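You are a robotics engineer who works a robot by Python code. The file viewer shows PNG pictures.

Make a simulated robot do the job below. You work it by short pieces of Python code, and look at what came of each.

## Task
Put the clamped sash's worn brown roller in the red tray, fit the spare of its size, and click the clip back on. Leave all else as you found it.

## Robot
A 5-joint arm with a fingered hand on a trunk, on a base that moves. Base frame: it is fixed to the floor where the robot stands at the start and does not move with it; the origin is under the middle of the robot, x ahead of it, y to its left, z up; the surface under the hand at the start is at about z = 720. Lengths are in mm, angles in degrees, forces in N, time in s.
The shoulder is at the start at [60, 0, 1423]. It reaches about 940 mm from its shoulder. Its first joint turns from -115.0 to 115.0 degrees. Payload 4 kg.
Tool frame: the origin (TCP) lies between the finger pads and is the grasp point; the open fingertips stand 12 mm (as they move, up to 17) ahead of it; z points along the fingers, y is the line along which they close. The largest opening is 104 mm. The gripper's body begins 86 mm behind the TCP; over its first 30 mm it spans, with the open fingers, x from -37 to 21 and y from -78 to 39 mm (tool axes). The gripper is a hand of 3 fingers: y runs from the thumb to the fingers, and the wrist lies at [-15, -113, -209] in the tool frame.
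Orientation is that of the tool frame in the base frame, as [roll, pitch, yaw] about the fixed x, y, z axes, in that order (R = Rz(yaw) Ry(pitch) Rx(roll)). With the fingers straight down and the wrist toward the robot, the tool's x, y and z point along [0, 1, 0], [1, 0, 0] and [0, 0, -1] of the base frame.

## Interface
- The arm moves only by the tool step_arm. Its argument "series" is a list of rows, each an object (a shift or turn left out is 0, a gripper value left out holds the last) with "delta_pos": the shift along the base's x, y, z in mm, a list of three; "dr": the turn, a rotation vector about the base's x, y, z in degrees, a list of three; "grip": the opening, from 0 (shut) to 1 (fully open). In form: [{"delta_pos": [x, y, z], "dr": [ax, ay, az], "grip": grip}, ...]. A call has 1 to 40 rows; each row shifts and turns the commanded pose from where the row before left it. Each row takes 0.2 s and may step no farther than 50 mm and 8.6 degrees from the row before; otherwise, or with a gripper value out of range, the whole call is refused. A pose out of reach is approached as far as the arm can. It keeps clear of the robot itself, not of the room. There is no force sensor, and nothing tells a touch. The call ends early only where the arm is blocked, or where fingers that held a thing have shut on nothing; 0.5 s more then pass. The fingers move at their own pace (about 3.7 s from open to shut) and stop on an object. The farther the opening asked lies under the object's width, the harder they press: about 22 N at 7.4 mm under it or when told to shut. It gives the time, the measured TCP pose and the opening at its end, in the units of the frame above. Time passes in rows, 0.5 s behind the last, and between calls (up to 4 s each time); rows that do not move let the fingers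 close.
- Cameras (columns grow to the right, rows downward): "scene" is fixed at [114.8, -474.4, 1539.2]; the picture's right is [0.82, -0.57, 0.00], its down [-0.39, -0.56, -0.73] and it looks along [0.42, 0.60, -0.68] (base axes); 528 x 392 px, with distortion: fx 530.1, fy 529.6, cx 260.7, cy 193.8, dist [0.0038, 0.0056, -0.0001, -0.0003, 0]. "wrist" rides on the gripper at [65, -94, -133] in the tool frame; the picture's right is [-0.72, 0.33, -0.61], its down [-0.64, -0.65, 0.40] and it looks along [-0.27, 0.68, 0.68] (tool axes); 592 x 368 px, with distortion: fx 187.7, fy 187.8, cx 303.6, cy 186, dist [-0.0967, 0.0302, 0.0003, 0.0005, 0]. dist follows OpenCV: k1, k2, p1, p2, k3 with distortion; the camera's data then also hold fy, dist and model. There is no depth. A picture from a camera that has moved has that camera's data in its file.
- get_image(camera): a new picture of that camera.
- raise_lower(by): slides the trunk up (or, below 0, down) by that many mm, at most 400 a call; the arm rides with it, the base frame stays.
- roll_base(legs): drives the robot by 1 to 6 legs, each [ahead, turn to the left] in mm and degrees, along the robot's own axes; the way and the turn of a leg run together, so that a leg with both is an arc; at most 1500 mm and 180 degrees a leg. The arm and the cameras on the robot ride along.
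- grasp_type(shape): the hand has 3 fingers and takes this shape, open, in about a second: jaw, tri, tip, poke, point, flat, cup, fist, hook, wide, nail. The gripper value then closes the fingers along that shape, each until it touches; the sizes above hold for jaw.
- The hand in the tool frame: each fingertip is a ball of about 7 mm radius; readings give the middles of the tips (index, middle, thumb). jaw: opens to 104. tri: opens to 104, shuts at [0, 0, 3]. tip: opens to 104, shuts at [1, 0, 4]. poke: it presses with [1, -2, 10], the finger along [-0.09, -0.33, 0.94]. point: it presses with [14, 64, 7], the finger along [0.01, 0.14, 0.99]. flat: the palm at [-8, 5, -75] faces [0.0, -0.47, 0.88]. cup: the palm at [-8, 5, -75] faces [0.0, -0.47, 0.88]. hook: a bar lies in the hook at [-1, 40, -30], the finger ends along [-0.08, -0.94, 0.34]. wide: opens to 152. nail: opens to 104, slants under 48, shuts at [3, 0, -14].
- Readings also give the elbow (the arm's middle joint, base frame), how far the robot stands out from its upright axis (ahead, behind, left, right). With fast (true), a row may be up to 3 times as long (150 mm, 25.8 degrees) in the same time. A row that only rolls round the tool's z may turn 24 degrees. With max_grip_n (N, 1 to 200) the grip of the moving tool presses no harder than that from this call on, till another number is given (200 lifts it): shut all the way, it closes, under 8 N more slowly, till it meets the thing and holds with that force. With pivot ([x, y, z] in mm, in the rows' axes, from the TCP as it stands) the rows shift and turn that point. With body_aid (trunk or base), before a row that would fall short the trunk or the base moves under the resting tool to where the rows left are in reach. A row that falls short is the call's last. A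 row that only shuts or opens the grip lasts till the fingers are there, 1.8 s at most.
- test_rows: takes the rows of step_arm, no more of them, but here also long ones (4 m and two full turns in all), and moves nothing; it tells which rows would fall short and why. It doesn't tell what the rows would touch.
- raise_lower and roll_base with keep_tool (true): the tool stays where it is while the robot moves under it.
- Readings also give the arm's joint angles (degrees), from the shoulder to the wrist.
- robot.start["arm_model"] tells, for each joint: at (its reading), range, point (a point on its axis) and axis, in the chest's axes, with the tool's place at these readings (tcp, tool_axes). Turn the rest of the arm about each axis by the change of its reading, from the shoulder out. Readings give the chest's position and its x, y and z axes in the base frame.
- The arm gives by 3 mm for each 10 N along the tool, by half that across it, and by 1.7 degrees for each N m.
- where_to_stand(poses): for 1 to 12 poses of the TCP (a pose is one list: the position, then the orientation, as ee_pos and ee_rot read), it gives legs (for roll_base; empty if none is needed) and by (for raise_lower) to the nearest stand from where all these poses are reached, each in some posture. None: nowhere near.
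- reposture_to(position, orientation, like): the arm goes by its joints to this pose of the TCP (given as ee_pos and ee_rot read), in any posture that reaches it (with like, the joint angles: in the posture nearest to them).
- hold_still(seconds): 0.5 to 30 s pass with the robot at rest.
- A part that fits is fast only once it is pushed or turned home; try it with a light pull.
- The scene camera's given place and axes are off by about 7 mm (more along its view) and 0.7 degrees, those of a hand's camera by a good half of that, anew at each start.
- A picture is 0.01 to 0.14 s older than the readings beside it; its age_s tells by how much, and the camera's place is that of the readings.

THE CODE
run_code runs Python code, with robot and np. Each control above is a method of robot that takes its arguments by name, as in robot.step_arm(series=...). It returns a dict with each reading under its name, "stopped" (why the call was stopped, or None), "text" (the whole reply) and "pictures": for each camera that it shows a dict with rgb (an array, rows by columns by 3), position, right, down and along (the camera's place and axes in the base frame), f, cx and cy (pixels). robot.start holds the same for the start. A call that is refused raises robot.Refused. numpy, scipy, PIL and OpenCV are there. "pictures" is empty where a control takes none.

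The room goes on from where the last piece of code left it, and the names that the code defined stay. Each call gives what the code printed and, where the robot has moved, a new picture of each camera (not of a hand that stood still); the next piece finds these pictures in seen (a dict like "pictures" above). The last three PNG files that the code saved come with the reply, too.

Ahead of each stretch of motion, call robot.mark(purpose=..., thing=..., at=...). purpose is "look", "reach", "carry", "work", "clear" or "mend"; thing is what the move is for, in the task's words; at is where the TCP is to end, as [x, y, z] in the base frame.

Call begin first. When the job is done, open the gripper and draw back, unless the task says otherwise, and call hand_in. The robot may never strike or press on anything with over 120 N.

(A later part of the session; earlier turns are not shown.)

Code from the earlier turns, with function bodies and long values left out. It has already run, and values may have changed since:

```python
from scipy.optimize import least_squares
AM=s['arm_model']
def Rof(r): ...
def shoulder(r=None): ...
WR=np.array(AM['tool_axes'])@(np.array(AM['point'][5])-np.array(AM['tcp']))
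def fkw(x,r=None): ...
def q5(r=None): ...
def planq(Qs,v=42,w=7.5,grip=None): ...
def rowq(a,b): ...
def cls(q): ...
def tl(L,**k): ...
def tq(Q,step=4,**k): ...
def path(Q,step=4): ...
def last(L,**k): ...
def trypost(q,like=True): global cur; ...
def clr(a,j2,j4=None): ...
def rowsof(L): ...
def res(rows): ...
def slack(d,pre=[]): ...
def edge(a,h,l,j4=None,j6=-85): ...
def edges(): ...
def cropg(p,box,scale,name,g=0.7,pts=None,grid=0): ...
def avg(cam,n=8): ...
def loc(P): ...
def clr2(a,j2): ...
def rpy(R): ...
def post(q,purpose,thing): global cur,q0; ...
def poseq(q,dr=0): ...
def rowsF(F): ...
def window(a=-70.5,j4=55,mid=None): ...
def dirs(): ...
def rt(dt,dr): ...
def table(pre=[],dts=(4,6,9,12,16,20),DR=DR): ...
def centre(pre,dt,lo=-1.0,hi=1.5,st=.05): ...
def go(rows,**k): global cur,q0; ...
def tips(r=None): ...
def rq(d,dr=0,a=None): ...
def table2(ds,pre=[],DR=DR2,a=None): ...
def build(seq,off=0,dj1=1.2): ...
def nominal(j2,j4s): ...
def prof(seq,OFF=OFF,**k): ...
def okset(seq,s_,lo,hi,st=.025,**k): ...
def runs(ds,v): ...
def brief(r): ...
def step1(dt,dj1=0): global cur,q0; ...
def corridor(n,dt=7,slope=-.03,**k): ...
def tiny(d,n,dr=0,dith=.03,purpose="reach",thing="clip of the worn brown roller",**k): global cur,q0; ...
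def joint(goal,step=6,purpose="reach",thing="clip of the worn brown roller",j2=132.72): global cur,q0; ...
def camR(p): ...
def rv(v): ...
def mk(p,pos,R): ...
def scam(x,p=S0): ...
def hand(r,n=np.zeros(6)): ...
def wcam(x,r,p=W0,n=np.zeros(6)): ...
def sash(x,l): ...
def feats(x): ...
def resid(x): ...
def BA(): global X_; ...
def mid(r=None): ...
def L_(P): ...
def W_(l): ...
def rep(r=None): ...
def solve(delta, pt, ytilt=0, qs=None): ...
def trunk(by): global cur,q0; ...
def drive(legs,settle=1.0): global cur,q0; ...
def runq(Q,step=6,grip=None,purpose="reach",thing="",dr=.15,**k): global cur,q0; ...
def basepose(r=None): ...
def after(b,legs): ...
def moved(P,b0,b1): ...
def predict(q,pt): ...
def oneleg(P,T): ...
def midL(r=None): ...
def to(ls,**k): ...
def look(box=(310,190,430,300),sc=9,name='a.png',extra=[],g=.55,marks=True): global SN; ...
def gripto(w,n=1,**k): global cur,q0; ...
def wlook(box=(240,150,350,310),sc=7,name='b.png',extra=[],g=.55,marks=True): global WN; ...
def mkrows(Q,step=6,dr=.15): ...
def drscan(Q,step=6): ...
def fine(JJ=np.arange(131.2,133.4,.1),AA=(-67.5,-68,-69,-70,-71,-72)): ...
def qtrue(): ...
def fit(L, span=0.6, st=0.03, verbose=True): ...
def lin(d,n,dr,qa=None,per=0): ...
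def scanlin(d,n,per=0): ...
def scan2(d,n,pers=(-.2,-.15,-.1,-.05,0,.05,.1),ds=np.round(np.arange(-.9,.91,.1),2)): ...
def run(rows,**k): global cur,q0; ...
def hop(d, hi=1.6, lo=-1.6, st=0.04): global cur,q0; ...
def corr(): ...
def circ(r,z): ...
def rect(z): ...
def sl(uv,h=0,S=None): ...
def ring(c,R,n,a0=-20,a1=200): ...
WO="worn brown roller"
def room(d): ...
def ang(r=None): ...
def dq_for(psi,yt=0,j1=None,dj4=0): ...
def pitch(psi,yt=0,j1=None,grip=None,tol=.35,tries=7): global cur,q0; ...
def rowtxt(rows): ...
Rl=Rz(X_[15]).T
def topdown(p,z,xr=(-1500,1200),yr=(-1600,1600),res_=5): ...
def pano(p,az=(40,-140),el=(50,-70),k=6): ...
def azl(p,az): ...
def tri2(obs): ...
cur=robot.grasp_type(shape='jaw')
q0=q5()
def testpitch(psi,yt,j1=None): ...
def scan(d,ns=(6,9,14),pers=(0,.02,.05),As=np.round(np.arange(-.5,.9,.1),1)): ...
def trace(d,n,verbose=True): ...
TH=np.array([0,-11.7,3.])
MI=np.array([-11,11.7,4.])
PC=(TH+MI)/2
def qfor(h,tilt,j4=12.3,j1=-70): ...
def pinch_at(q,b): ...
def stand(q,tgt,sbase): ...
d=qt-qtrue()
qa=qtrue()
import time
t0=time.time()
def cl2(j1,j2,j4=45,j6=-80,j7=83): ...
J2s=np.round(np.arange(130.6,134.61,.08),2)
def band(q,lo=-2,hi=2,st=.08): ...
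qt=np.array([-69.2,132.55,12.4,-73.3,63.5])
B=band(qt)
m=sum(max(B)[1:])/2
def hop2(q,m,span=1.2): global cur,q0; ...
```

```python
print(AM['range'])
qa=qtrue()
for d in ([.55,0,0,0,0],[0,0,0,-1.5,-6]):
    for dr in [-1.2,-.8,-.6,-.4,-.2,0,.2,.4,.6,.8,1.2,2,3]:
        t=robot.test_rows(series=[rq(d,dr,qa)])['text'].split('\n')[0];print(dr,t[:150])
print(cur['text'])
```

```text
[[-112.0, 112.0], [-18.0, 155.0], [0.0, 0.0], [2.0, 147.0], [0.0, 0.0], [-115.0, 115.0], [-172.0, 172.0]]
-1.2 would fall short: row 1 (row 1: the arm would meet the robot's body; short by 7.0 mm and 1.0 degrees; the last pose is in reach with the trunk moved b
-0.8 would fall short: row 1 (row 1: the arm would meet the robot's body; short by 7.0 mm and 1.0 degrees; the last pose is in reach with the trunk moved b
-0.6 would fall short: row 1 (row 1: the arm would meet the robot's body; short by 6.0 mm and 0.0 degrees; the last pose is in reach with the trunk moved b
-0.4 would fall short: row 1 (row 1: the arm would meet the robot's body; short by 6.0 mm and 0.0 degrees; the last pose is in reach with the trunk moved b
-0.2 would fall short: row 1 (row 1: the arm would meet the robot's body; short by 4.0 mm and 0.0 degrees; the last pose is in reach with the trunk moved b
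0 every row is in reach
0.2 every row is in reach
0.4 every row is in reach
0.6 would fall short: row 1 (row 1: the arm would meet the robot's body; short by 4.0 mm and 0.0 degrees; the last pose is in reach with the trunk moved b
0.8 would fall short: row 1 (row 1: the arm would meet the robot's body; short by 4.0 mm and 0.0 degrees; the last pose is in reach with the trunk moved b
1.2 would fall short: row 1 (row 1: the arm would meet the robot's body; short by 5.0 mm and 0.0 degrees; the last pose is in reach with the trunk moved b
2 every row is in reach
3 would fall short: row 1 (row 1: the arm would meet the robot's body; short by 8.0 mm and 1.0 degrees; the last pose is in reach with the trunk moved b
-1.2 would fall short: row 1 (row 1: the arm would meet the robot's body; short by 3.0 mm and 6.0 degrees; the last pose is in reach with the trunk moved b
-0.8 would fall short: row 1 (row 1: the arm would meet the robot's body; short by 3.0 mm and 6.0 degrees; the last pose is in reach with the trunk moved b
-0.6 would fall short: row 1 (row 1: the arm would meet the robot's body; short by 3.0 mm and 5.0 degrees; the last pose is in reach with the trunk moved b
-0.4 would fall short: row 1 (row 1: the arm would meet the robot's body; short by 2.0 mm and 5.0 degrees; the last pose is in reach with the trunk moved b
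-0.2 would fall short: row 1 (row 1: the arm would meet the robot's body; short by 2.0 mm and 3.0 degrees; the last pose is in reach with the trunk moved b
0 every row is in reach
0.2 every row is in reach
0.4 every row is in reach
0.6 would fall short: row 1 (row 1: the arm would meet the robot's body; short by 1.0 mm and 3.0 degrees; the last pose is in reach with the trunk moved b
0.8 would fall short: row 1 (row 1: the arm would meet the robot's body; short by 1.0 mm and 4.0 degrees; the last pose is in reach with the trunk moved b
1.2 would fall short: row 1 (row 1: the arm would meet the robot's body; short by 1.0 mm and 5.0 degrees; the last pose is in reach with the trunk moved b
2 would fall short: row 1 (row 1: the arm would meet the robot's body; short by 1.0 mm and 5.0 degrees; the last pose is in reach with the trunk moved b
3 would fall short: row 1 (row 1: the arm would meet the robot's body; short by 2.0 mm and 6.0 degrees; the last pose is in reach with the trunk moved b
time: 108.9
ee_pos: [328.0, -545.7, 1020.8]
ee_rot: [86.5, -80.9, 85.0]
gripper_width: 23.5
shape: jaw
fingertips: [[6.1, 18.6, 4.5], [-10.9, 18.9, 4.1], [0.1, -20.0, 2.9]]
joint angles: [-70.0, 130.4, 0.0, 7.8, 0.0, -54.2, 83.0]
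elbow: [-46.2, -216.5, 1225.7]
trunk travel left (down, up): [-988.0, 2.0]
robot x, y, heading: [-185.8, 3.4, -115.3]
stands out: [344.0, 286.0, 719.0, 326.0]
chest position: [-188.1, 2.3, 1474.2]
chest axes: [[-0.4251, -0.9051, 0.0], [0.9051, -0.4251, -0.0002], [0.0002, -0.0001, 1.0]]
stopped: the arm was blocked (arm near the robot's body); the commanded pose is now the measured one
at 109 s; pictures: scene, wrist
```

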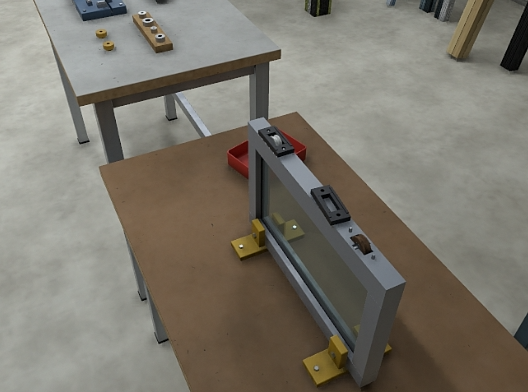

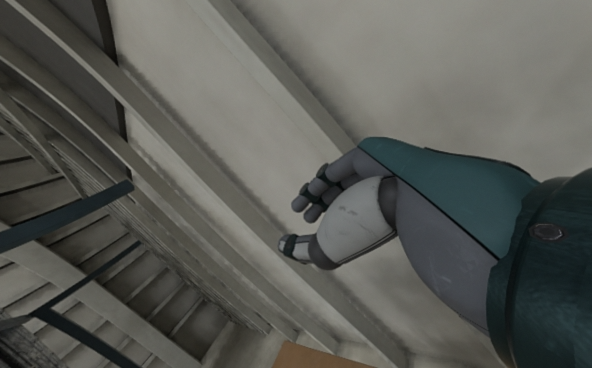

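```python
def onerow(d,frac=.45,maxdeg=8.3,grip=None):
    global cur,q0
    qa=qtrue();r=rq(d,0,qa);k=min(1,maxdeg/max(np.linalg.norm(r['dr']),1e-6),14/max(np.linalg.norm(r['delta_pos']),1e-6));dd=np.array(d)*k
    ds=np.round(np.arange(-1.2,1.21,.04),2);R_=runs(ds,np.array([0 if res([rq(dd,x,qa)])=='OK' else 1 for x in ds]))
    if not R_: print('no window');return False
    lo,hi=max(R_)[1:];c=(lo+hi)/2;e=np.clip(0,lo,hi);a=e+frac*(c-e);print('  window',lo,hi,'a %.2f'%a,dd.round(2))
    r=rq(dd,a,qa)
    if grip is not None: r['grip']=grip/104
    cur=robot.step_arm(series=[r]);q0=q5();brief(cur);return True
robot.mark(purpose='reach',thing=WO,at=fkw(qtrue()+dq_for(-6,26))[0].round(1).tolist())
onerow(dq_for(-6,26));rep()
```

```text
window -0.16 0.44 a 0.06 [ 0.    0.    0.   -2.02 -8.05]
t 109.5 [328.3, -545.9, 1020.6] [-70.0, 130.5, 0.0, 7.7, 0.0, -54.1, 83.0] wrist z 985.7 | stopped in row 1: the arm was blocked (arm ne []
   mid [-121.2  -340.15   34.73] index [-120.33 -358.73   40.75] thumb [-122.06 -321.57   28.71] psi 0.6 ytilt 9.1 yaw 0.4 w 23.5 trunk 2.0 base [-185.8, 3.4, -115.3]
at 110 s; pictures: scene, wrist
```

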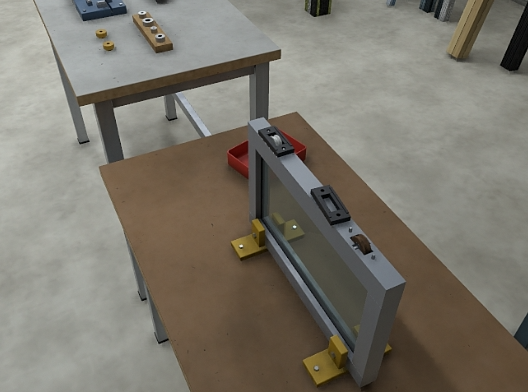

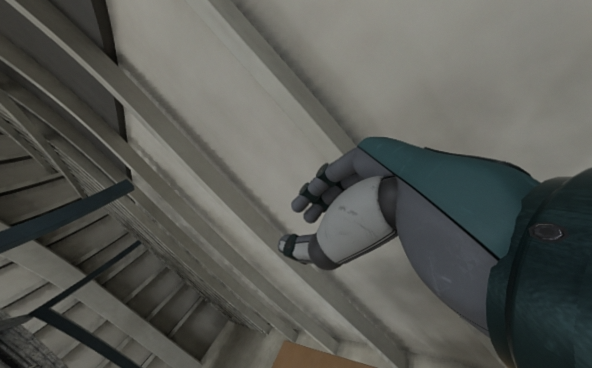

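```python
d=dq_for(-6,26);lo,hi=room(d);print(d,lo,hi)
if hi>.3:
    n=5;per=(hi-max(lo,0)-.05)/n
    run(lin(d,n,max(lo,0)+per+.03,per=per));print(per,cur['stopped']);print(dq_for(-6,26),room(d))
```

```text
[  0.     0.     0.    -4.49 -17.88] -0.48 0.06
at 110 s; pictures: scene, wrist
```

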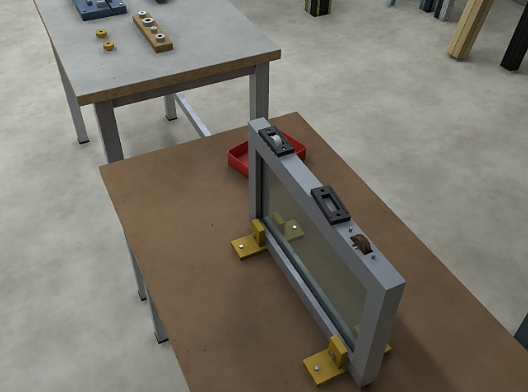

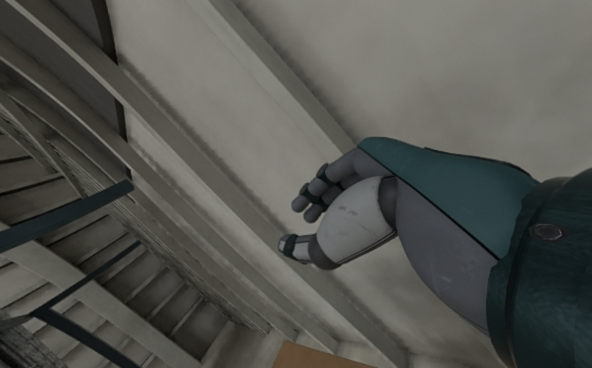

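```python
F,o=trace(d,3)
run(lin(d,3,-.08,per=-.03));print(cur['stopped']);d=dq_for(-6,26);print(d,room(d))
```

```text
[(-0.65, 0.1), (-0.47, 0.28), (-0.54, 0.11)]
t 110.1 [328.4, -545.9, 1020.6] [-70.0, 130.4, 0.0, 7.8, 0.0, -54.1, 83.0] wrist z 986.1 | stopped in row 1: the arm was blocked (arm ne []
   mid [-121.1  -340.13   34.72] index [-120.19 -358.71   40.74] thumb [-122.   -321.55   28.71] psi 0.4 ytilt 9.1 yaw 0.5 w 23.5 trunk 2.0 base [-185.8, 3.4, -115.3]
stopped in row 1: the arm was blocked (arm near the robot's body); the commanded pose is now the measured one
[  0.     0.     0.    -4.58 -17.81] (-0.48, 0.06)
at 110 s; pictures: scene, wrist
```

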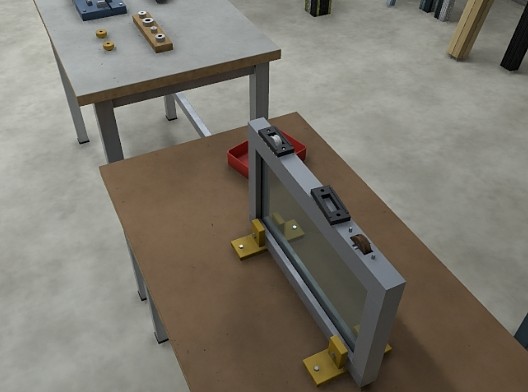

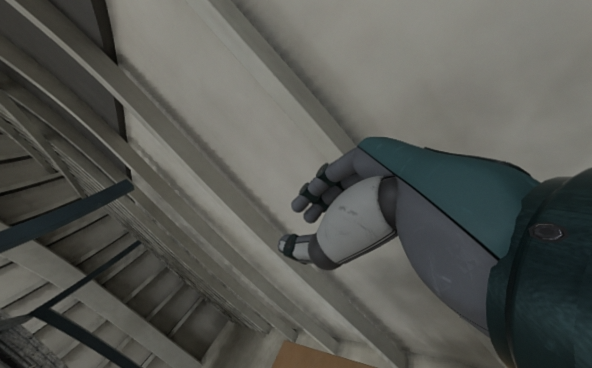

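```python
run([dict(delta_pos=(dirs()[0]*-.45).tolist())]);print(cur['stopped'])
d=dq_for(-6,26);lo,hi=room(d);print(d,lo,hi)
if hi>.3:
    n=7;a=max(lo,0)+.08
    run(lin(d,n,a,per=.055));print(cur['stopped']);print(dq_for(-6,26),room(d))
```

```text
t 110.8 [327.0, -544.7, 1022.2] [-70.0, 131.7, 0.0, 5.4, 0.0, -53.0, 83.0] wrist z 987.3 |  []
   mid [-122.67 -339.16   36.33] index [-121.8  -357.74   42.35] thumb [-123.53 -320.59   30.31] psi 0.6 ytilt 9.1 yaw 0.4 w 23.5 trunk 2.0 base [-185.8, 3.4, -115.3]
None
[  0.     0.     0.    -4.49 -17.88] 0.12 0.48
t 111.3 [327.2, -544.7, 1022.1] [-70.0, 131.6, 0.0, 5.4, 0.0, -53.0, 83.0] wrist z 987.2 | stopped in row 1: the arm was blocked (arm ne []
   mid [-122.47 -339.13   36.23] index [-121.6  -357.71   42.25] thumb [-123.34 -320.55   30.21] psi 0.6 ytilt 9.1 yaw 0.4 w 23.5 trunk 2.0 base [-185.8, 3.4, -115.3]
stopped in row 1: the arm was blocked (arm near the robot's body); the commanded pose is now the measured one
[  0.     0.     0.    -4.49 -17.89] (0.18, 0.48)
at 111 s; pictures: scene, wrist
```

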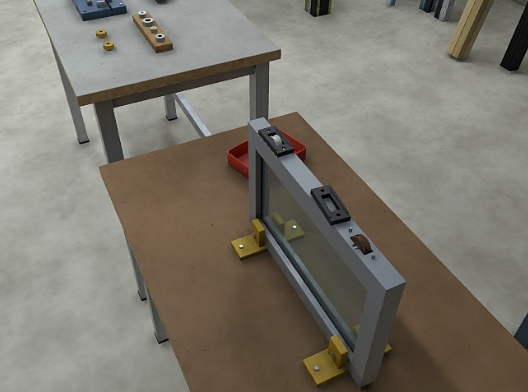

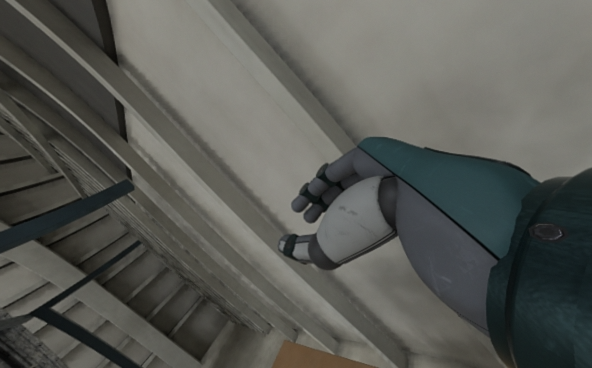

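```python
d=dq_for(-6,26)
def inrows(d,n,a,per):
    qa=qtrue();return rowsF([fkw(qa),poseq(qa,a)]+[poseq(qa+np.array(d,float)*i/n,a+per*i) for i in range(1,n+1)])
for a in np.arange(0,.6,.05): print(round(a,2),[res(inrows(d,3,a,per))=='OK' for per in (-.1,-.05,0,.05,.1)])
WA=avg('wrist')
run(inrows(d,7,.24,.035));print(cur['stopped']);print(dq_for(-6,26),room(d))
```

```text
0.0 [False, False, False, False, False]
0.05 [False, False, False, False, False]
0.1 [True, False, True, False, False]
0.15 [True, False, True, False, False]
0.2 [True, False, True, False, False]
0.25 [False, True, True, False, False]
0.3 [True, True, False, False, False]
0.35 [True, True, False, False, False]
0.4 [True, True, False, False, False]
0.45 [True, True, False, False, False]
0.5 [False, False, False, False, False]
0.55 [True, True, False, False, False]
t 112.5 [328.2, -543.6, 1021.2] [-70.0, 131.1, 0.0, 6.5, 0.0, -53.6, 82.3] wrist z 986.9 | stopped in row 4: the arm was blocked (arm ne []
   mid [-121.62 -337.87   35.29] index [-120.75 -356.39   41.5 ] thumb [-122.49 -319.36   29.08] psi 0.1 ytilt 9.7 yaw 0.2 w 23.5 trunk 2.0 base [-185.8, 3.4, -115.3]
stopped in row 4: the arm was blocked (arm near the robot's body); the commanded pose is now the measured one
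[  0.     0.     0.    -4.52 -17.1 ] (-0.78, 0.18)
at 112 s; pictures: scene, wrist
```

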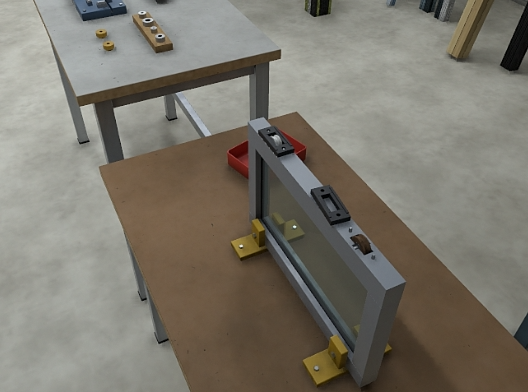

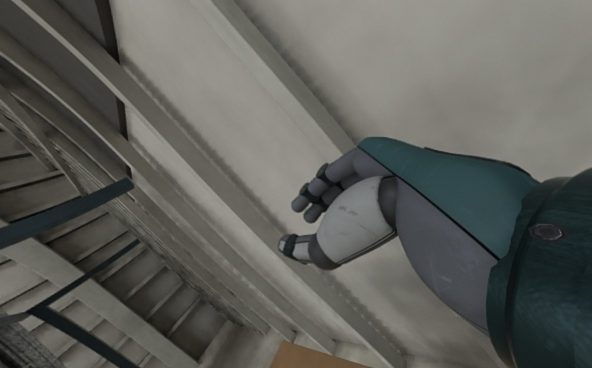

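```python
def win(dd,lo=-1.3,hi=1.0,st=.03):
    qa=qtrue();ds=np.round(np.arange(lo,hi,st),2);return [r[1:] for r in runs(ds,np.array([0 if res([rq(dd,x,qa)])=='OK' else 1 for x in ds]))]
def j2band(j1=-70):
    J=np.round(np.arange(130.2,133.4,.06),2);return [r[1:] for r in runs(J,np.array([0 if cl2(j1,x) else 1 for x in J]))]
def probe():
    print('  roll',win([0,0,0,-2,-8]),'unroll',win([0,0,0,2,8]),'J6+',win([0,0,0,2,0]),'J6-',win([0,0,0,-2,0]),'J2 band',j2band())
probe()
run([dict(delta_pos=(dirs()[0]*-.2).tolist())]);print(cur['stopped'])
probe()
```

```text
roll [(-0.76, 0.08)] unroll [(-0.76, 0.32)] J6+ [(-1.18, -0.82), (-0.58, 0.41)] J6- [(-0.91, 0.2)] J2 band [(131.04, 131.82)]
t 112.8 [328.1, -543.5, 1021.4] [-70.0, 131.1, 0.0, 6.5, 0.0, -53.5, 82.4] wrist z 987.2 |  []
   mid [-121.74 -337.8    35.49] index [-120.9  -356.33   41.67] thumb [-122.57 -319.27   29.31] psi 0.1 ytilt 9.6 yaw 0.1 w 23.5 trunk 2.0 base [-185.8, 3.4, -115.3]
None
  roll [(-0.46, 0.47)] unroll [(-0.37, 0.74)] J6+ [(-0.28, 0.56)] J6- [(-0.19, 0.56)] J2 band [(131.04, 131.88)]
at 113 s; pictures: scene, wrist
```

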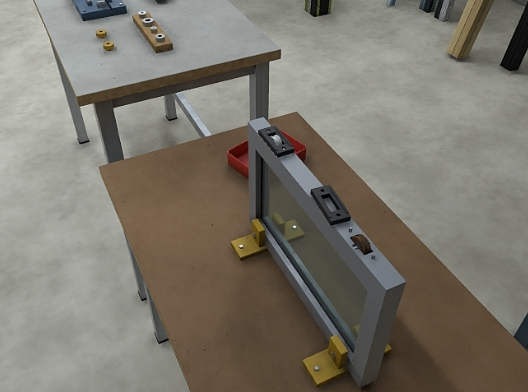

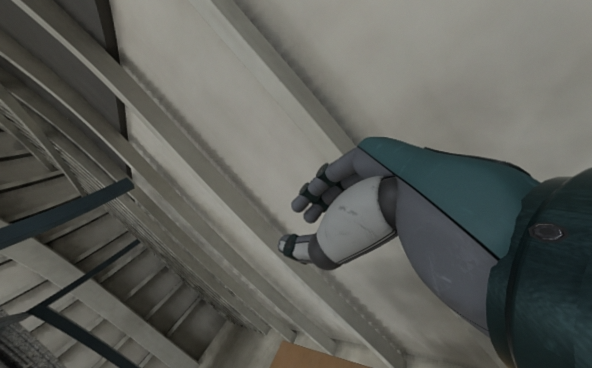

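```python
d=dq_for(-6,26)
print([(per,res(lin(d,3,2*per,per=2*per))) for per in (-.1,-.08,-.06,-.04,0)])
run(lin(d,6,-.07,per=-.07));print(cur['stopped']);print(dq_for(-6,26));probe()
```

```text
[(-0.1, ('2, 3', '2.0')), (-0.08, ('3', '2.0')), (-0.06, ('3', '2.0')), (-0.04, 'OK'), (0, 'OK')]
t 113.5 [328.5, -543.8, 1021.0] [-70.0, 130.9, 0.0, 6.9, 0.0, -53.7, 82.4] wrist z 986.7 | stopped in row 2: the arm was blocked (arm ne []
   mid [-121.3  -338.02   35.09] index [-120.39 -356.53   41.3 ] thumb [-122.2  -319.5    28.88] psi 0.1 ytilt 9.7 yaw 0.3 w 23.5 trunk 2.0 base [-185.8, 3.4, -115.3]
stopped in row 2: the arm was blocked (arm near the robot's body); the commanded pose is now the measured one
[  0.     0.     0.    -4.52 -17.09]
  roll [(-0.73, 0.23)] unroll [(-0.73, 0.17), (0.35, 0.41)] J6+ [(-0.58, 0.38)] J6- [(-0.46, 0.17)] J2 band [(130.86, 131.7)]
at 114 s; pictures: scene, wrist
```

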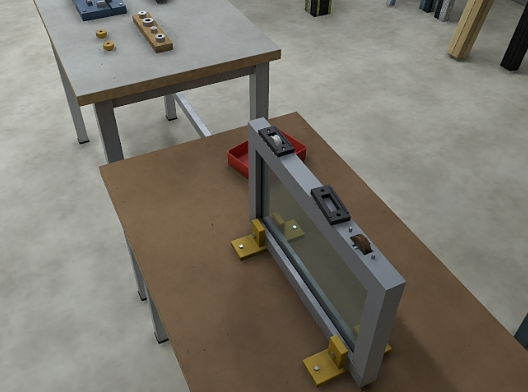

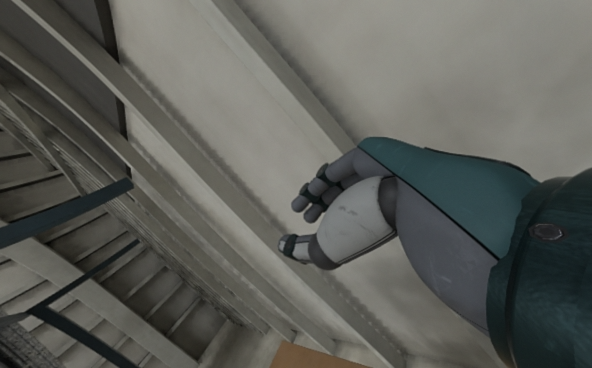

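```python
print(robot.start['joint angles'])
def qtrue(): return q0.copy()
def rad(q): P,R=fkw(q);return np.linalg.norm(P+R@WR-shoulder())
print([(j,round(rad([-70,132,j,-53,82]),2)) for j in (2,3,4,5,6,7,8,9,10,11,12,13,15)])
run([dict(delta_pos=(dirs()[0]*-.25).tolist())]*2);print(cur['stopped'])
probe()
```

```text
[-37.3, 148.4, 0.0, 52.7, 0.0, -115.2, 5.8]
[(2, np.float64(695.17)), (3, np.float64(695.69)), (4, np.float64(696.16)), (5, np.float64(696.58)), (6, np.float64(696.94)), (7, np.float64(697.25)), (8, np.float64(697.5)), (9, np.float64(697.7)), (10, np.float64(697.85)), (11, np.float64(697.95)), (12, np.float64(697.99)), (13, np.float64(697.98)), (15, np.float64(697.8))]
t 114.3 [327.2, -543.5, 1022.9] [-70.0, 131.9, 0.0, 5.0, 0.0, -52.8, 82.3] wrist z 987.9 |  []
   mid [-122.64 -337.92   37.  ] index [-121.78 -356.44   43.21] thumb [-123.49 -319.41   30.79] psi 0.3 ytilt 9.7 yaw 0.3 w 23.5 trunk 2.0 base [-185.8, 3.4, -115.3]
None
  roll [(-0.19, 0.65)] unroll [(-0.22, 0.89)] J6+ [(-0.13, 0.59)] J6- [(0.02, 0.77)] J2 band [(131.28, 132.0)]
at 114 s; pictures: scene, wrist
```

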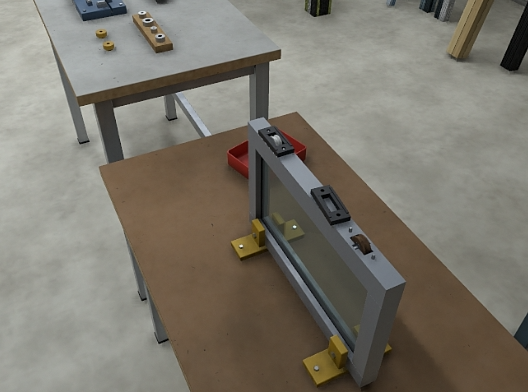

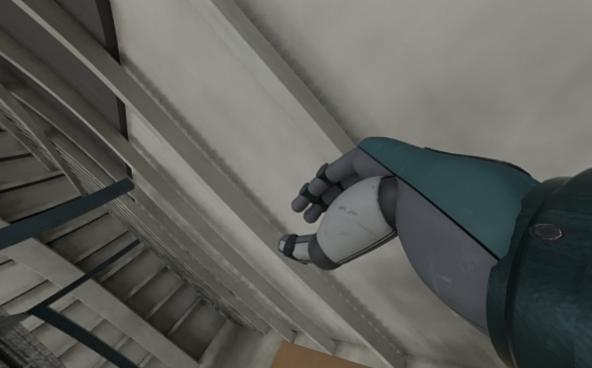

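```python
r=[dict(delta_pos=(dirs()[0]*-.5).tolist())];print(res(r))
run(r);print(cur['stopped'])
cur=robot.hold_still(seconds=.5);q0=q5();brief(cur)
probe()
d=dq_for(-6,26)
print([(per,res(lin(d,3,per,per=per))) for per in (0,.05,.1,.15,.2,.25,.3)])
```

```text
OK
t 114.5 [327.3, -543.7, 1022.6] [-70.0, 131.9, 0.0, 5.0, 0.0, -52.8, 82.4] wrist z 987.6 |  []
   mid [-122.51 -338.11   36.7 ] index [-121.65 -356.62   42.91] thumb [-123.36 -319.59   30.49] psi 0.3 ytilt 9.7 yaw 0.3 w 23.5 trunk 2.0 base [-185.8, 3.4, -115.3]
None
t 115.0 [327.2, -543.7, 1022.7] [-70.0, 131.9, 0.0, 5.0, 0.0, -52.8, 82.4] wrist z 987.7 |  []
  roll [(-0.04, 0.62)] unroll [(0.05, 0.62)] J6+ [(0.14, 0.59)] J6- [(0.2, 0.77)] J2 band [(131.52, 132.06)]
[(0, ('2', '2.0')), (0.05, 'OK'), (0.1, 'OK'), (0.15, 'OK'), (0.2, ('3', '2.0')), (0.25, ('2, 3', '1.0')), (0.3, ('2, 3', '1.0'))]
at 115 s; pictures: scene, wrist
```

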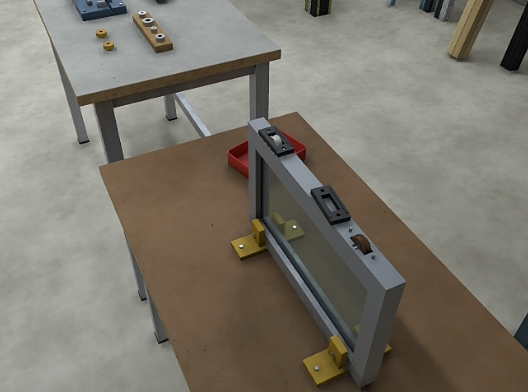

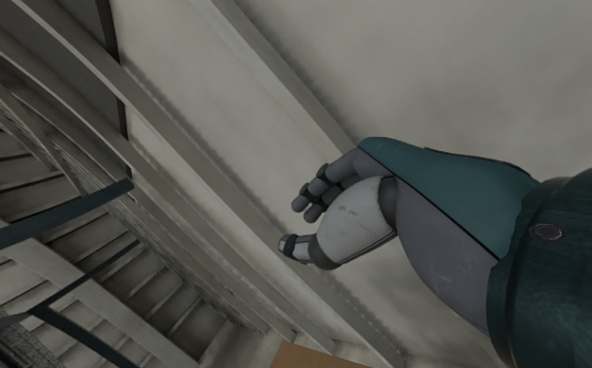

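```python
qa=qtrue();print(qa)
F,o=trace(np.array([0,0,-2.9,0,0]),3)
qe=qa+[0,0,-2.9,0,0]
def pq(q,dr,dj2=0):
    return poseq(q+np.array([0,dj2,0,-dj2,0]),dr)
drs=np.round(np.arange(-3,1.01,.15),2)
print('      ',''.join('|' if abs(x)<1e-6 else ' ' for x in drs))
for dj2 in np.arange(-1.6,.61,.2):
    print('%5.1f '%dj2,''.join('#' if res(rowsF(F+[pq(qe+[0,0,0,-2,-8],x,dj2),pq(qe+[0,0,0,-4,-16],x,dj2)]))=='OK' else '.' for x in drs))
print(robot.test_rows(series=rowsF(F+[pq(qe+[0,0,0,-2,-8],-1.5,-.2)]))['text'])
```

```text
[-70.  131.9   5.  -52.8  82.4]
[(0.1, 0.65), (0.13, 0.68), (-0.5, 0.66)]
                           |      
 -1.6  ...........................
 -1.4  ...........................
 -1.2  ...........................
 -1.0  ...........................
 -0.8  ...........................
 -0.6  ...........................
 -0.4  ################...........
 -0.2  #####################......
 -0.0  ######################.....
  0.2  ......................##...
  0.4  .......................##..
  0.6  .........................##
every row is in reach
fingertips at the last pose, as now bent (base frame): [[336.0, -566.0, 1065.0], [335.0, -571.0, 1049.0], [341.0, -531.0, 1046.0]]
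at 115 s; pictures: scene, wrist
```

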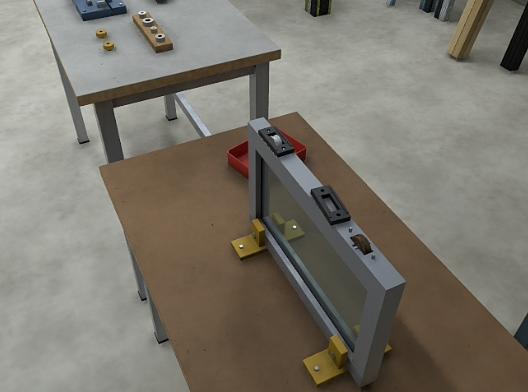

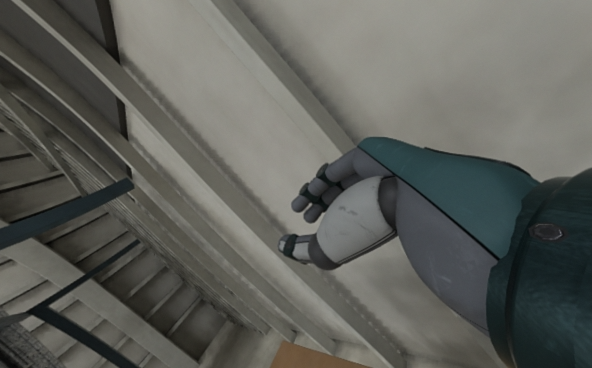

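```python
def qang(psi,yt,j2,j4=2.0,j1=None):
    qa=qtrue();p0,y0=ang();A=lambda R:np.degrees(np.arcsin(R[2,[2,1]]));e=np.array([p0,y0])-A(fkw(qa)[1]);j1=qa[0] if j1 is None else j1
    x=least_squares(lambda x:A(fkw([j1,j2,j4,*x])[1])+e-[psi,yt],qa[3:]).x;return np.array([j1,j2,j4,*x])
qg=qang(-9,26,131.75);print(qg,L_(fkw(qg)[0]))
q1=np.array([-70,131.75,2.0,qg[3],qa[4]])
F=[fkw(qa)]+[poseq(qa+(q1-qa)*i/3,x) for i,x in [(1,.3),(2,.25),(3,0)]]
for i in range(1,7): F.append(poseq(q1+(qg-q1)*i/6,-min(1.0,.5*i)))
rows=rowsF(F);print(res(rows))
robot.mark(purpose='reach',thing=WO,at=fkw(qg)[0].round(1).tolist())
if res(rows)=='OK': run(rows);print(cur['stopped'])
```

```text
[-70.   131.75   2.   -51.61  63.36] [-114.44 -346.18   43.07]
OK
t 115.9 [329.7, -548.9, 1027.6] [-70.0, 131.6, 0.0, 4.6, 0.0, -52.6, 82.4] wrist z 991.0 | stopped in row 3: the arm was blocked (arm ne []
   mid [-119.35 -342.87   41.71] index [-118.55 -361.35   48.02] thumb [-120.15 -324.38   35.41] psi 0.6 ytilt 10.0 yaw 0.2 w 23.5 trunk 2.0 base [-185.8, 3.4, -115.3]
stopped in row 3: the arm was blocked (arm near the robot's body); the commanded pose is now the measured one
at 116 s; pictures: scene, wrist
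```

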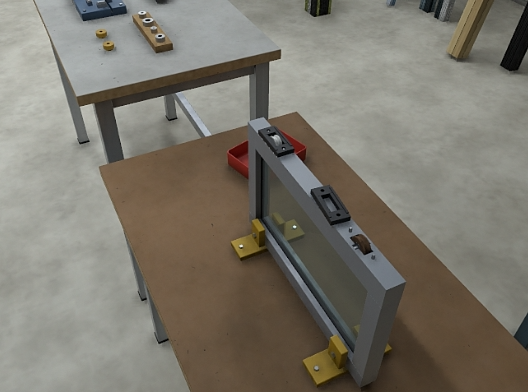

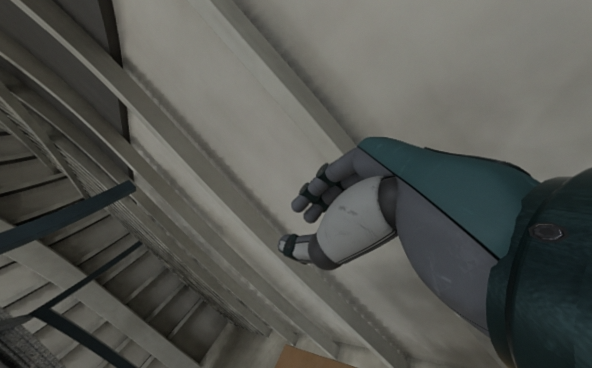

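```python
probe();qa=qtrue()
F,o=trace(np.array([0,0,2.0-qa[2],1,0]),2)
F,o=trace(np.array([0,0,2.0-qa[2],1,0]),3)
```

```text
roll [(-0.91, 0.11)] unroll [(-0.97, 0.17)] J6+ [(-0.85, 0.29)] J6- [(-0.67, 0.2)] J2 band [(131.76, 132.6)]
none at 2
[(-0.7, 0.15)]
none at 3
[(-0.7, 0.1), (-1.2, 0.4)]
at 116 s; pictures: scene, wrist
```

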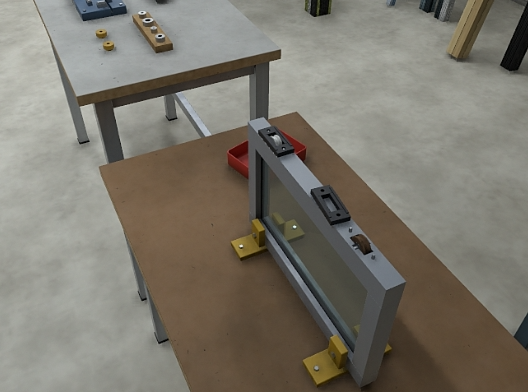

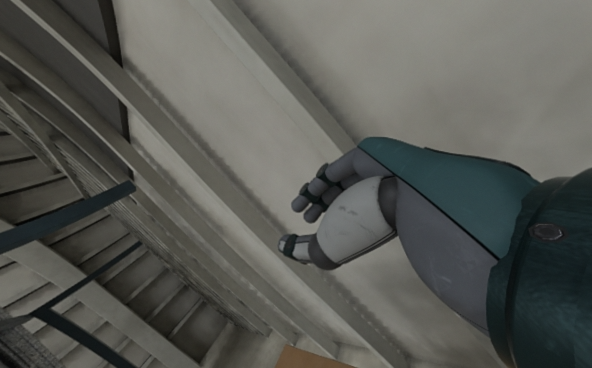

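```python
def tmap(dts=np.arange(-4,16.1,1),drs=np.round(np.arange(-2.4,1.01,.1),2),extra=[0,0,0,-2,-8]):
    qa=qtrue();u,t=dirs();P,R=fkw(qa);P1,R1=fkw(qa+extra)
    print('      ',''.join('|' if abs(x)<1e-6 else ' ' for x in drs))
    for dt in dts:
        print('%5.1f '%dt,''.join('#' if res(rowsF([(P,R),(P1+u*x+t*dt,R1)]))=='OK' else '.' for x in drs))
tmap()
```

```text
|          
 -4.0  .................###########.......
 -3.0  .................##########........
 -2.0  ................###########........
 -1.0  ...............############........
  0.0  ...............###########.........
  1.0  ..............############.........
  2.0  .............#############.........
  3.0  ............############...........
  4.0  ............############...........
  5.0  ...........###########.............
  6.0  ..........#############............
  7.0  ####################...............
  8.0  ###################................
  9.0  ##################.................
 10.0  ##################.................
 11.0  ################...................
 12.0  ################...................
 13.0  ###############....................
 14.0  #############......................
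 15.0  ############.......................
 16.0  ...................................
at 116 s; pictures: scene, wrist
```

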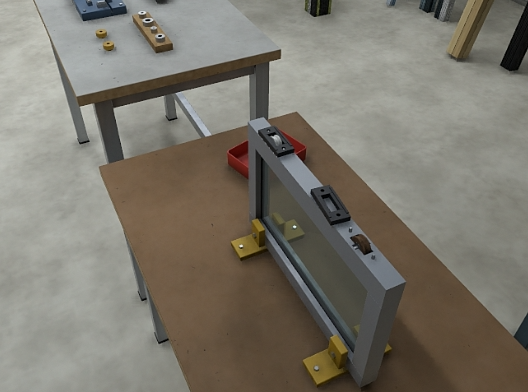

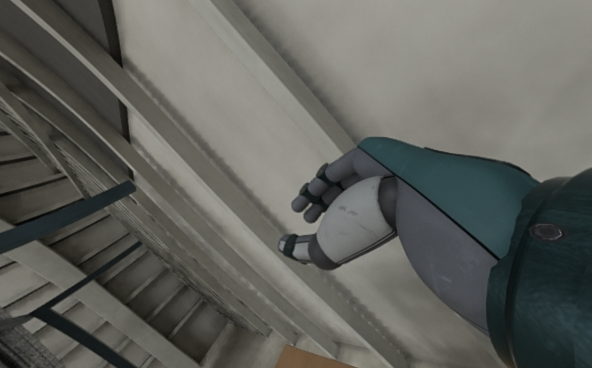

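```python
def tpath(dq,pts):
    qa=qtrue();u,t=dirs();F=[fkw(qa)];n=len(pts)
    for i,(dt,dr) in enumerate(pts):
        j4=-dt/6.2
        q=qa+np.array(dq,float)*(i+1)/n
        P,R=fkw(q);Rr=fkw(q+[0,0,j4,0,0])[1];Wp=P+R@WR+t*dt+u*dr
        F.append((Wp-Rr@WR,Rr))
    return rowsF(F)
qa=qtrue();qg=qang(-9,26,qa[1],j4=qa[2]-12/6.2);dq=qg-qa;dq[2]=0;print(dq)
rows=tpath(dq,[(6,-.6),(12.7,-1.35),(12.35,-1.8),(12.0,-2.1),(11.65,-2.2),(11.3,-2.3)]);print(res(rows))
run(rows);print(cur['stopped'])
```

```text
[  0.     0.     0.     0.4  -18.99]
OK
t 116.6 [330.0, -549.0, 1027.9] [-70.0, 131.5, 0.0, 4.6, 0.0, -52.6, 82.4] wrist z 991.3 | stopped in row 2: the arm was blocked (arm ne []
   mid [-119.04 -342.92   42.01] index [-118.24 -361.4    48.32] thumb [-119.84 -324.43   35.71] psi 0.6 ytilt 10.0 yaw 0.2 w 23.5 trunk 2.0 base [-185.8, 3.4, -115.3]
stopped in row 2: the arm was blocked (arm near the robot's body); the commanded pose is now the measured one
at 117 s; pictures: scene, wrist
```

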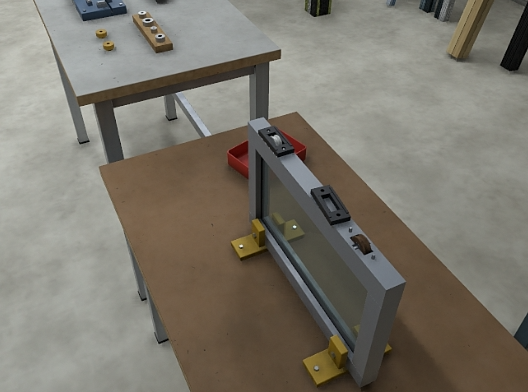

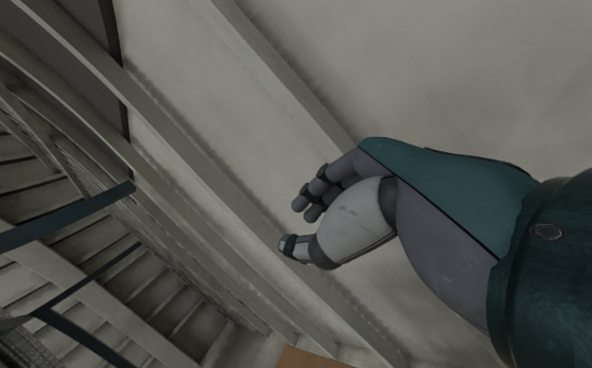

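```python
def cycle(dq,maxdeg=8.3,maxmm=14,grip=None,verbose=True):
    global cur,q0
    qa=qtrue();r=rq(dq,0,qa);k=min(1,maxdeg/max(np.linalg.norm(r['dr']),1e-6),maxmm/max(np.linalg.norm(r['delta_pos']),1e-6));dd=np.array(dq,float)*k
    big=dd/k*min(maxdeg/max(np.linalg.norm(r['dr']),1e-6),maxmm/max(np.linalg.norm(r['delta_pos']),1e-6))
    def W():
        w=win(big,-1.3,1.3,.04);return max(w,key=lambda x:x[1]-x[0]) if w else None
    w=W();print('  window',w)
    if w is None: return False
    if w[0]<-.2:
        cur=robot.step_arm(series=[dict(delta_pos=(dirs()[0]*max(-.6,.75*w[0])).tolist())]);q0=q5();brief(cur)
        w=W();print('  window',w)
        if w is None: return False
    a=max(w[0],0)+.7*(w[1]-max(w[0],0));r=rq(dd,a,qtrue())
    if grip is not None: r['grip']=grip/104
    cur=robot.step_arm(series=[r]);q0=q5();print('  a %.2f'%a);brief(cur);return True
cycle(dq_for(-7,26));rep()
```

```text
window (-1.02, 0.1)
t 116.9 [330.8, -546.7, 1028.2] [-70.0, 131.5, 0.0, 4.6, 0.0, -52.6, 82.4] wrist z 991.6 |  []
  window (-0.38, 0.7)
  a 0.49
t 117.8 [329.4, -546.2, 1029.6] [-70.0, 132.4, 0.0, 2.9, 0.0, -53.1, 74.3] wrist z 992.4 |  []
   mid [-119.87 -339.95   43.3 ] index [-118.87 -357.51   51.84] thumb [-120.86 -322.39   34.77] psi -3.0 ytilt 17.2 yaw -0.8 w 23.5 trunk 2.0 base [-185.8, 3.4, -115.3]
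at 118 s; pictures: scene, wrist
```

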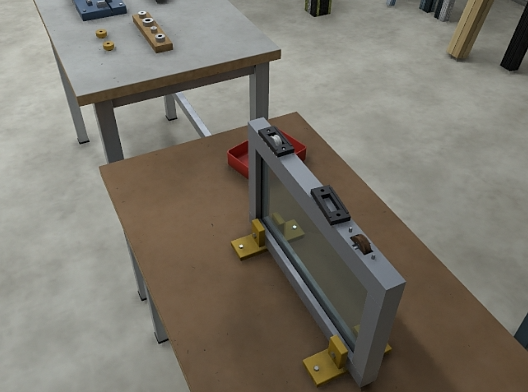

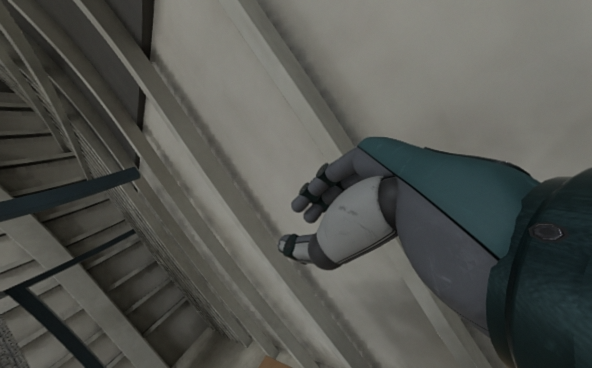

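```python
cycle(dq_for(-8,26),maxdeg=8.55);rep()
def pc(r=None):
    T=tips(r);p=Rl@(T[1]-T[2]);return L_((T[1]+T[2])/2),L_(T[1]),L_(T[2])
def pcn(r=None):
    r=r or cur;R=Rof(r);P=np.array(r['ee_pos']);p=Rl@R@(MI-TH)
    print('   closed pinch',L_(P+R@PC),'middle',L_(P+R@MI),'thumb',L_(P+R@TH),'yaw %.1f tilt %.1f'%(np.degrees(np.arctan2(p[1],p[0])),np.degrees(np.arcsin(p[2]/np.linalg.norm(p)))));return L_(P+R@PC)
pcn()
```

```text
window (-0.7, 0.34)
t 118.0 [329.4, -546.2, 1029.5] [-70.0, 132.4, 0.0, 2.9, 0.0, -53.2, 74.3] wrist z 992.3 |  []
  window (-0.02, 0.78)
  a 0.55
t 118.7 [329.6, -546.3, 1029.3] [-70.0, 132.1, 0.0, 3.4, 0.0, -53.4, 74.4] wrist z 992.1 | stopped in row 1: the arm was blocked (arm ne []
   mid [-119.66 -340.02   43.  ] index [-118.66 -357.57   51.54] thumb [-120.65 -322.46   34.47] psi -3.0 ytilt 17.2 yaw -0.8 w 23.5 trunk 2.0 base [-185.8, 3.4, -115.3]
   closed pinch [-120.32 -343.23   35.02] middle [-120.09 -356.04   33.21] thumb [-120.54 -330.42   36.82] yaw -89.0 tilt -8.0
at 119 s; pictures: scene, wrist
```

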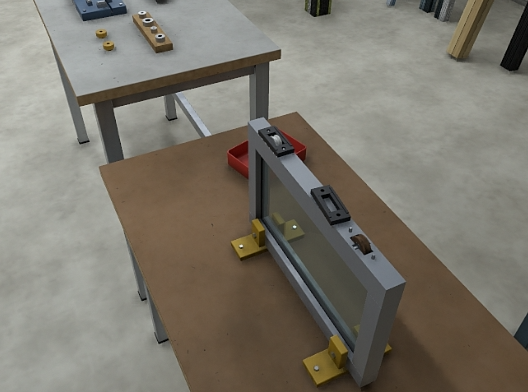

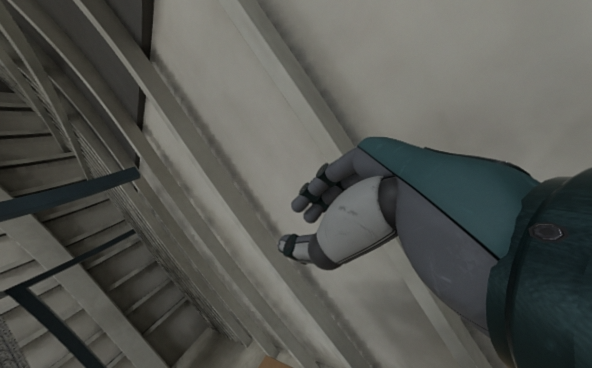

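```python
def cycle2(dq,maxdeg=8.5,maxmm=14,grip=None,need=.35):
    global cur,q0
    qa=qtrue();r=rq(dq,0,qa);kk=min(maxdeg/max(np.linalg.norm(r['dr']),1e-6),maxmm/max(np.linalg.norm(r['delta_pos']),1e-6));dd=np.array(dq,float)*min(1,kk);big=np.array(dq,float)*kk
    def W():
        w=win(big,-1.3,1.3,.04);return max(w,key=lambda x:x[1]-x[0]) if w else None
    w=W();print('  window',w)
    if w is None: return False
    if w[0]>-need:
        cur=robot.step_arm(series=[dict(delta_pos=(dirs()[0]*.7*w[1]).tolist())]);q0=q5();brief(cur)
        cur=robot.hold_still(seconds=.5);q0=q5()
        w=W();print('  window',w)
        if w is None: return False
    a=max(-.6,min(w[1],0)+.8*(w[0]-min(w[1],0)));r=rq(dd,a,qtrue())
    if grip is not None: r['grip']=grip/104
    cur=robot.step_arm(series=[r]);q0=q5();print('  a %.2f'%a);brief(cur);return True
cycle2(dq_for(-7.5,26));rep();pcn()
```

```text
window (-0.38, -0.02)
  a -0.31
t 119.3 [329.1, -546.3, 1029.1] [-69.9, 133.2, 0.0, 1.1, 0.0, -52.8, 67.9] wrist z 993.7 |  []
   mid [-119.99 -339.93   42.42] index [-118.74 -356.61   52.54] thumb [-121.24 -323.25   32.31] psi -6.1 ytilt 22.7 yaw -2.2 w 23.5 trunk 2.0 base [-185.8, 3.4, -115.3]
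   closed pinch [-121.15 -343.87   34.83] middle [-121.21 -356.8    34.26] thumb [-121.1  -330.95   35.41] yaw -90.2 tilt -2.6
at 119 s; pictures: scene, wrist
```

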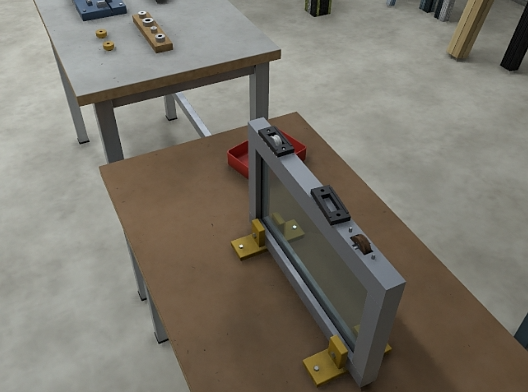

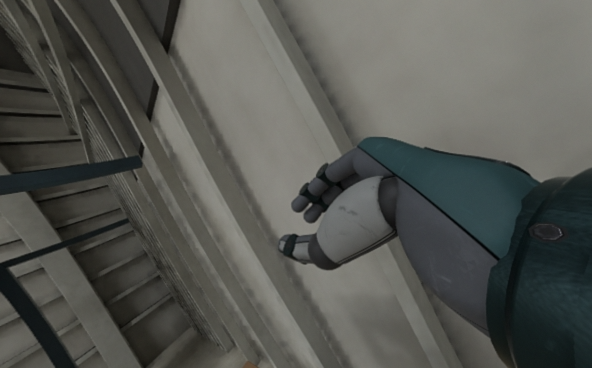

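```python
r=robot.get_image(camera='wrist');print(r.keys())
def fresh():
    global cur,q0
    r=robot.get_image(camera='wrist')
    if 'joint angles' in r and 'fingertips' in r: cur=r
    else: cur=robot.hold_still(seconds=.5)
    q0=q5();brief(cur);rep()
fresh();pcn();print(cur['fingertips'])
def bl(b): return np.r_[L_(np.r_[b[:2],0])[:2],b[2]-X_[15]]
def ptw(pt): return np.array(cur['ee_pos'])+Rof(cur)@np.array(pt,float)
b0=basepose();Pw=ptw(PC)
def f(x):
    b=after(b0,[[x[0],0],[x[1],x[2]]]);return np.r_[L_(moved(Pw,b0,b))[:2]-[.3,79.5],bl(b)[1]+245]
x=least_squares(f,[100,300,65]).x;print(x)
for fr in np.linspace(0,1,21):
    b=after(b0,[[x[0],0],[x[1]*fr,x[2]*fr]]);B=bl(b)
    print('%.2f'%fr,B.round(0),'rib %.0f'%np.hypot(B[0]+539,B[1]+545),'pinch',L_(moved(Pw,b0,b)).round(0),'MCP',L_(moved(ptw([-19,30,-70]),b0,b)).round(0),'thenar',L_(moved(ptw([-5,-45,-90]),b0,b)).round(0))
```

```text
dict_keys(['stopped', 'text', 'taken', 'pictures'])
t 119.8 [329.3, -546.3, 1029.2] [-69.9, 133.2, 0.0, 1.1, 0.0, -52.8, 68.0] wrist z 993.6 |  []
   mid [-119.79 -339.91   42.53] index [-118.59 -356.61   52.63] thumb [-121.   -323.21   32.44] psi -6.0 ytilt 22.6 yaw -2.3 w 23.5 trunk 2.0 base [-185.8, 3.4, -115.3]
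   closed pinch [-120.95 -343.84   34.94] middle [-121.02 -356.76   34.34] thumb [-120.88 -330.92   35.53] yaw -90.3 tilt -2.6
[[6.1, 18.6, 4.5], [-10.9, 18.9, 4.1], [0.1, -20.0, 2.9]]
[123.68 271.61  63.41]
0.00 [-752.    4. -106.] rib 589 pinch [-156. -463.   35.] MCP [-230. -492.   42.] thenar [-249. -417.   28.]
0.05 [-755.   -9. -103.] rib 578 pinch [-134. -442.   35.] MCP [-207. -476.   42.] thenar [-230. -402.   28.]
0.10 [-758.  -23. -100.] rib 566 pinch [-114. -420.   35.] MCP [-185. -458.   42.] thenar [-212. -385.   28.]
0.15 [-760.  -36.  -97.] rib 555 pinch [ -95. -397.   35.] MCP [-163. -439.   42.] thenar [-194. -368.   28.]
0.20 [-761.  -50.  -94.] rib 543 pinch [ -77. -374.   35.] MCP [-143. -419.   42.] thenar [-178. -350.   28.]
0.25 [-762.  -63.  -90.] rib 531 pinch [ -61. -349.   35.] MCP [-124. -398.   42.] thenar [-163. -331.   28.]
0.30 [-762.  -77.  -87.] rib 518 pinch [ -46. -323.   35.] MCP [-107. -376.   42.] thenar [-149. -311.   28.]
0.35 [-761.  -90.  -84.] rib 506 pinch [ -32. -297.   35.] MCP [ -90. -353.   42.] thenar [-136. -290.   28.]
0.40 [-759. -104.  -81.] rib 493 pinch [ -20. -270.   35.] MCP [ -75. -329.   42.] thenar [-124. -269.   28.]
0.45 [-756. -117.  -78.] rib 480 pinch [ -10. -242.   35.] MCP [ -61. -304.   42.] thenar [-113. -247.   28.]
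0.50 [-753. -130.  -75.] rib 467 pinch [  -1. -214.   35.] MCP [ -48. -278.   42.] thenar [-104. -224.   28.]
0.55 [-749. -143.  -71.] rib 453 pinch [   7. -185.   35.] MCP [ -37. -252.   42.] thenar [ -96. -201.   28.]
0.60 [-744. -156.  -68.] rib 440 pinch [  12. -156.   35.] MCP [ -28. -225.   42.] thenar [ -89. -177.   28.]
0.65 [-739. -169.  -65.] rib 426 pinch [  17. -126.   35.] MCP [ -20. -198.   42.] thenar [ -83. -154.   28.]
0.70 [-733. -181.  -62.] rib 413 pinch [ 19. -97.  35.] MCP [ -13. -170.   42.] thenar [ -79. -129.   28.]
0.75 [-726. -193.  -59.] rib 399 pinch [ 20. -67.  35.] MCP [  -8. -142.   42.] thenar [ -76. -105.   28.]
0.80 [-719. -204.  -56.] rib 386 pinch [ 19. -37.  35.] MCP [  -4. -114.   42.] thenar [-75. -81.  28.]
0.85 [-711. -215.  -52.] rib 372 pinch [17. -8. 35.] MCP [ -3. -86.  42.] thenar [-74. -56.  28.]
0.90 [-702. -225.  -49.] rib 359 pinch [13. 22. 35.] MCP [ -2. -57.  42.] thenar [-76. -32.  28.]
0.95 [-693. -235.  -46.] rib 346 pinch [ 8. 51. 35.] MCP [ -3. -29.  42.] thenar [-78.  -8.  28.]
1.00 [-684. -245.  -43.] rib 333 pinch [ 0. 80. 35.] MCP [-6. -0. 42.] thenar [-82.  17.  28.]
at 120 s; pictures: scene, wrist
```

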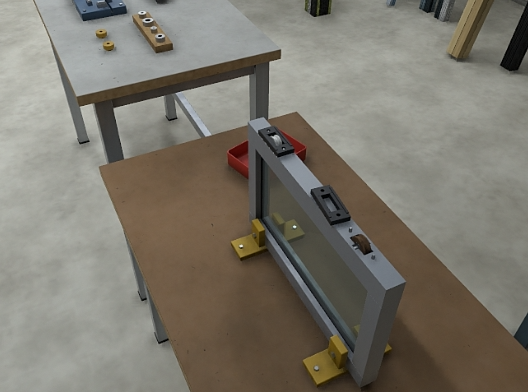

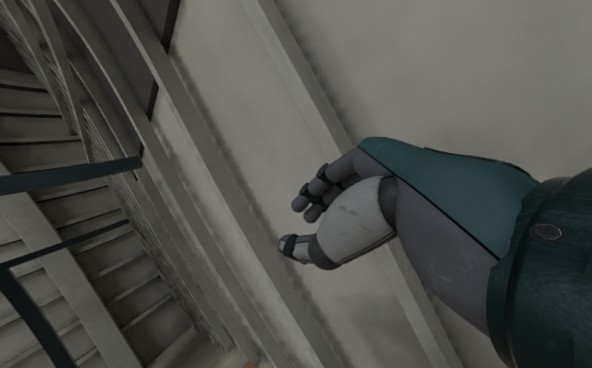

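```python
def f(x):
    b=after(b0,[[x[0],0],[x[1],x[2]]]);return np.r_[L_(moved(Pw,b0,b))[:2]-[.3,79.5],bl(b)[1]+252]
x=least_squares(f,[100,300,65]).x;print(x)
legs=[[x[0],0],[x[1]*.82,x[2]*.82]]
robot.mark(purpose='reach',thing=WO,at=moved(np.array(cur['ee_pos']),b0,after(b0,[[x[0],0],[x[1],x[2]]])).round(1).tolist())
drive(legs,settle=.5);pcn();print(bl(basepose()),cur['stands out'])
lg=oneleg(ptw(PC),W_(np.array([.3,79.5,35])));print(lg,bl(after(basepose(),[lg])))
```

```text
[123.63 279.98  63.99]
t 123.5 [513.0, -248.5, 1028.4] [-70.0, 133.2, 0.0, 1.4, 0.0, -53.0, 68.0] wrist z 992.9 |  []
   mid [ 13.1  -14.58  41.73] index [ 27.11 -23.77  51.8 ] thumb [-0.91 -5.38 31.67] psi -6.0 ytilt 22.5 yaw 50.3 w 23.5 trunk 2.0 base [-238.8, -325.1, -62.6]
   closed pinch [ 15.51 -17.88  34.13] middle [ 25.73 -25.78  33.51] thumb [ 5.29 -9.97 34.75] yaw -37.7 tilt -2.7
[-719.16 -210.33  -53.74] [342.0, 286.0, 722.0, 326.0]
[52.58 10.99] [-684.19 -249.49  -42.75]
at 124 s; pictures: scene, wrist
```

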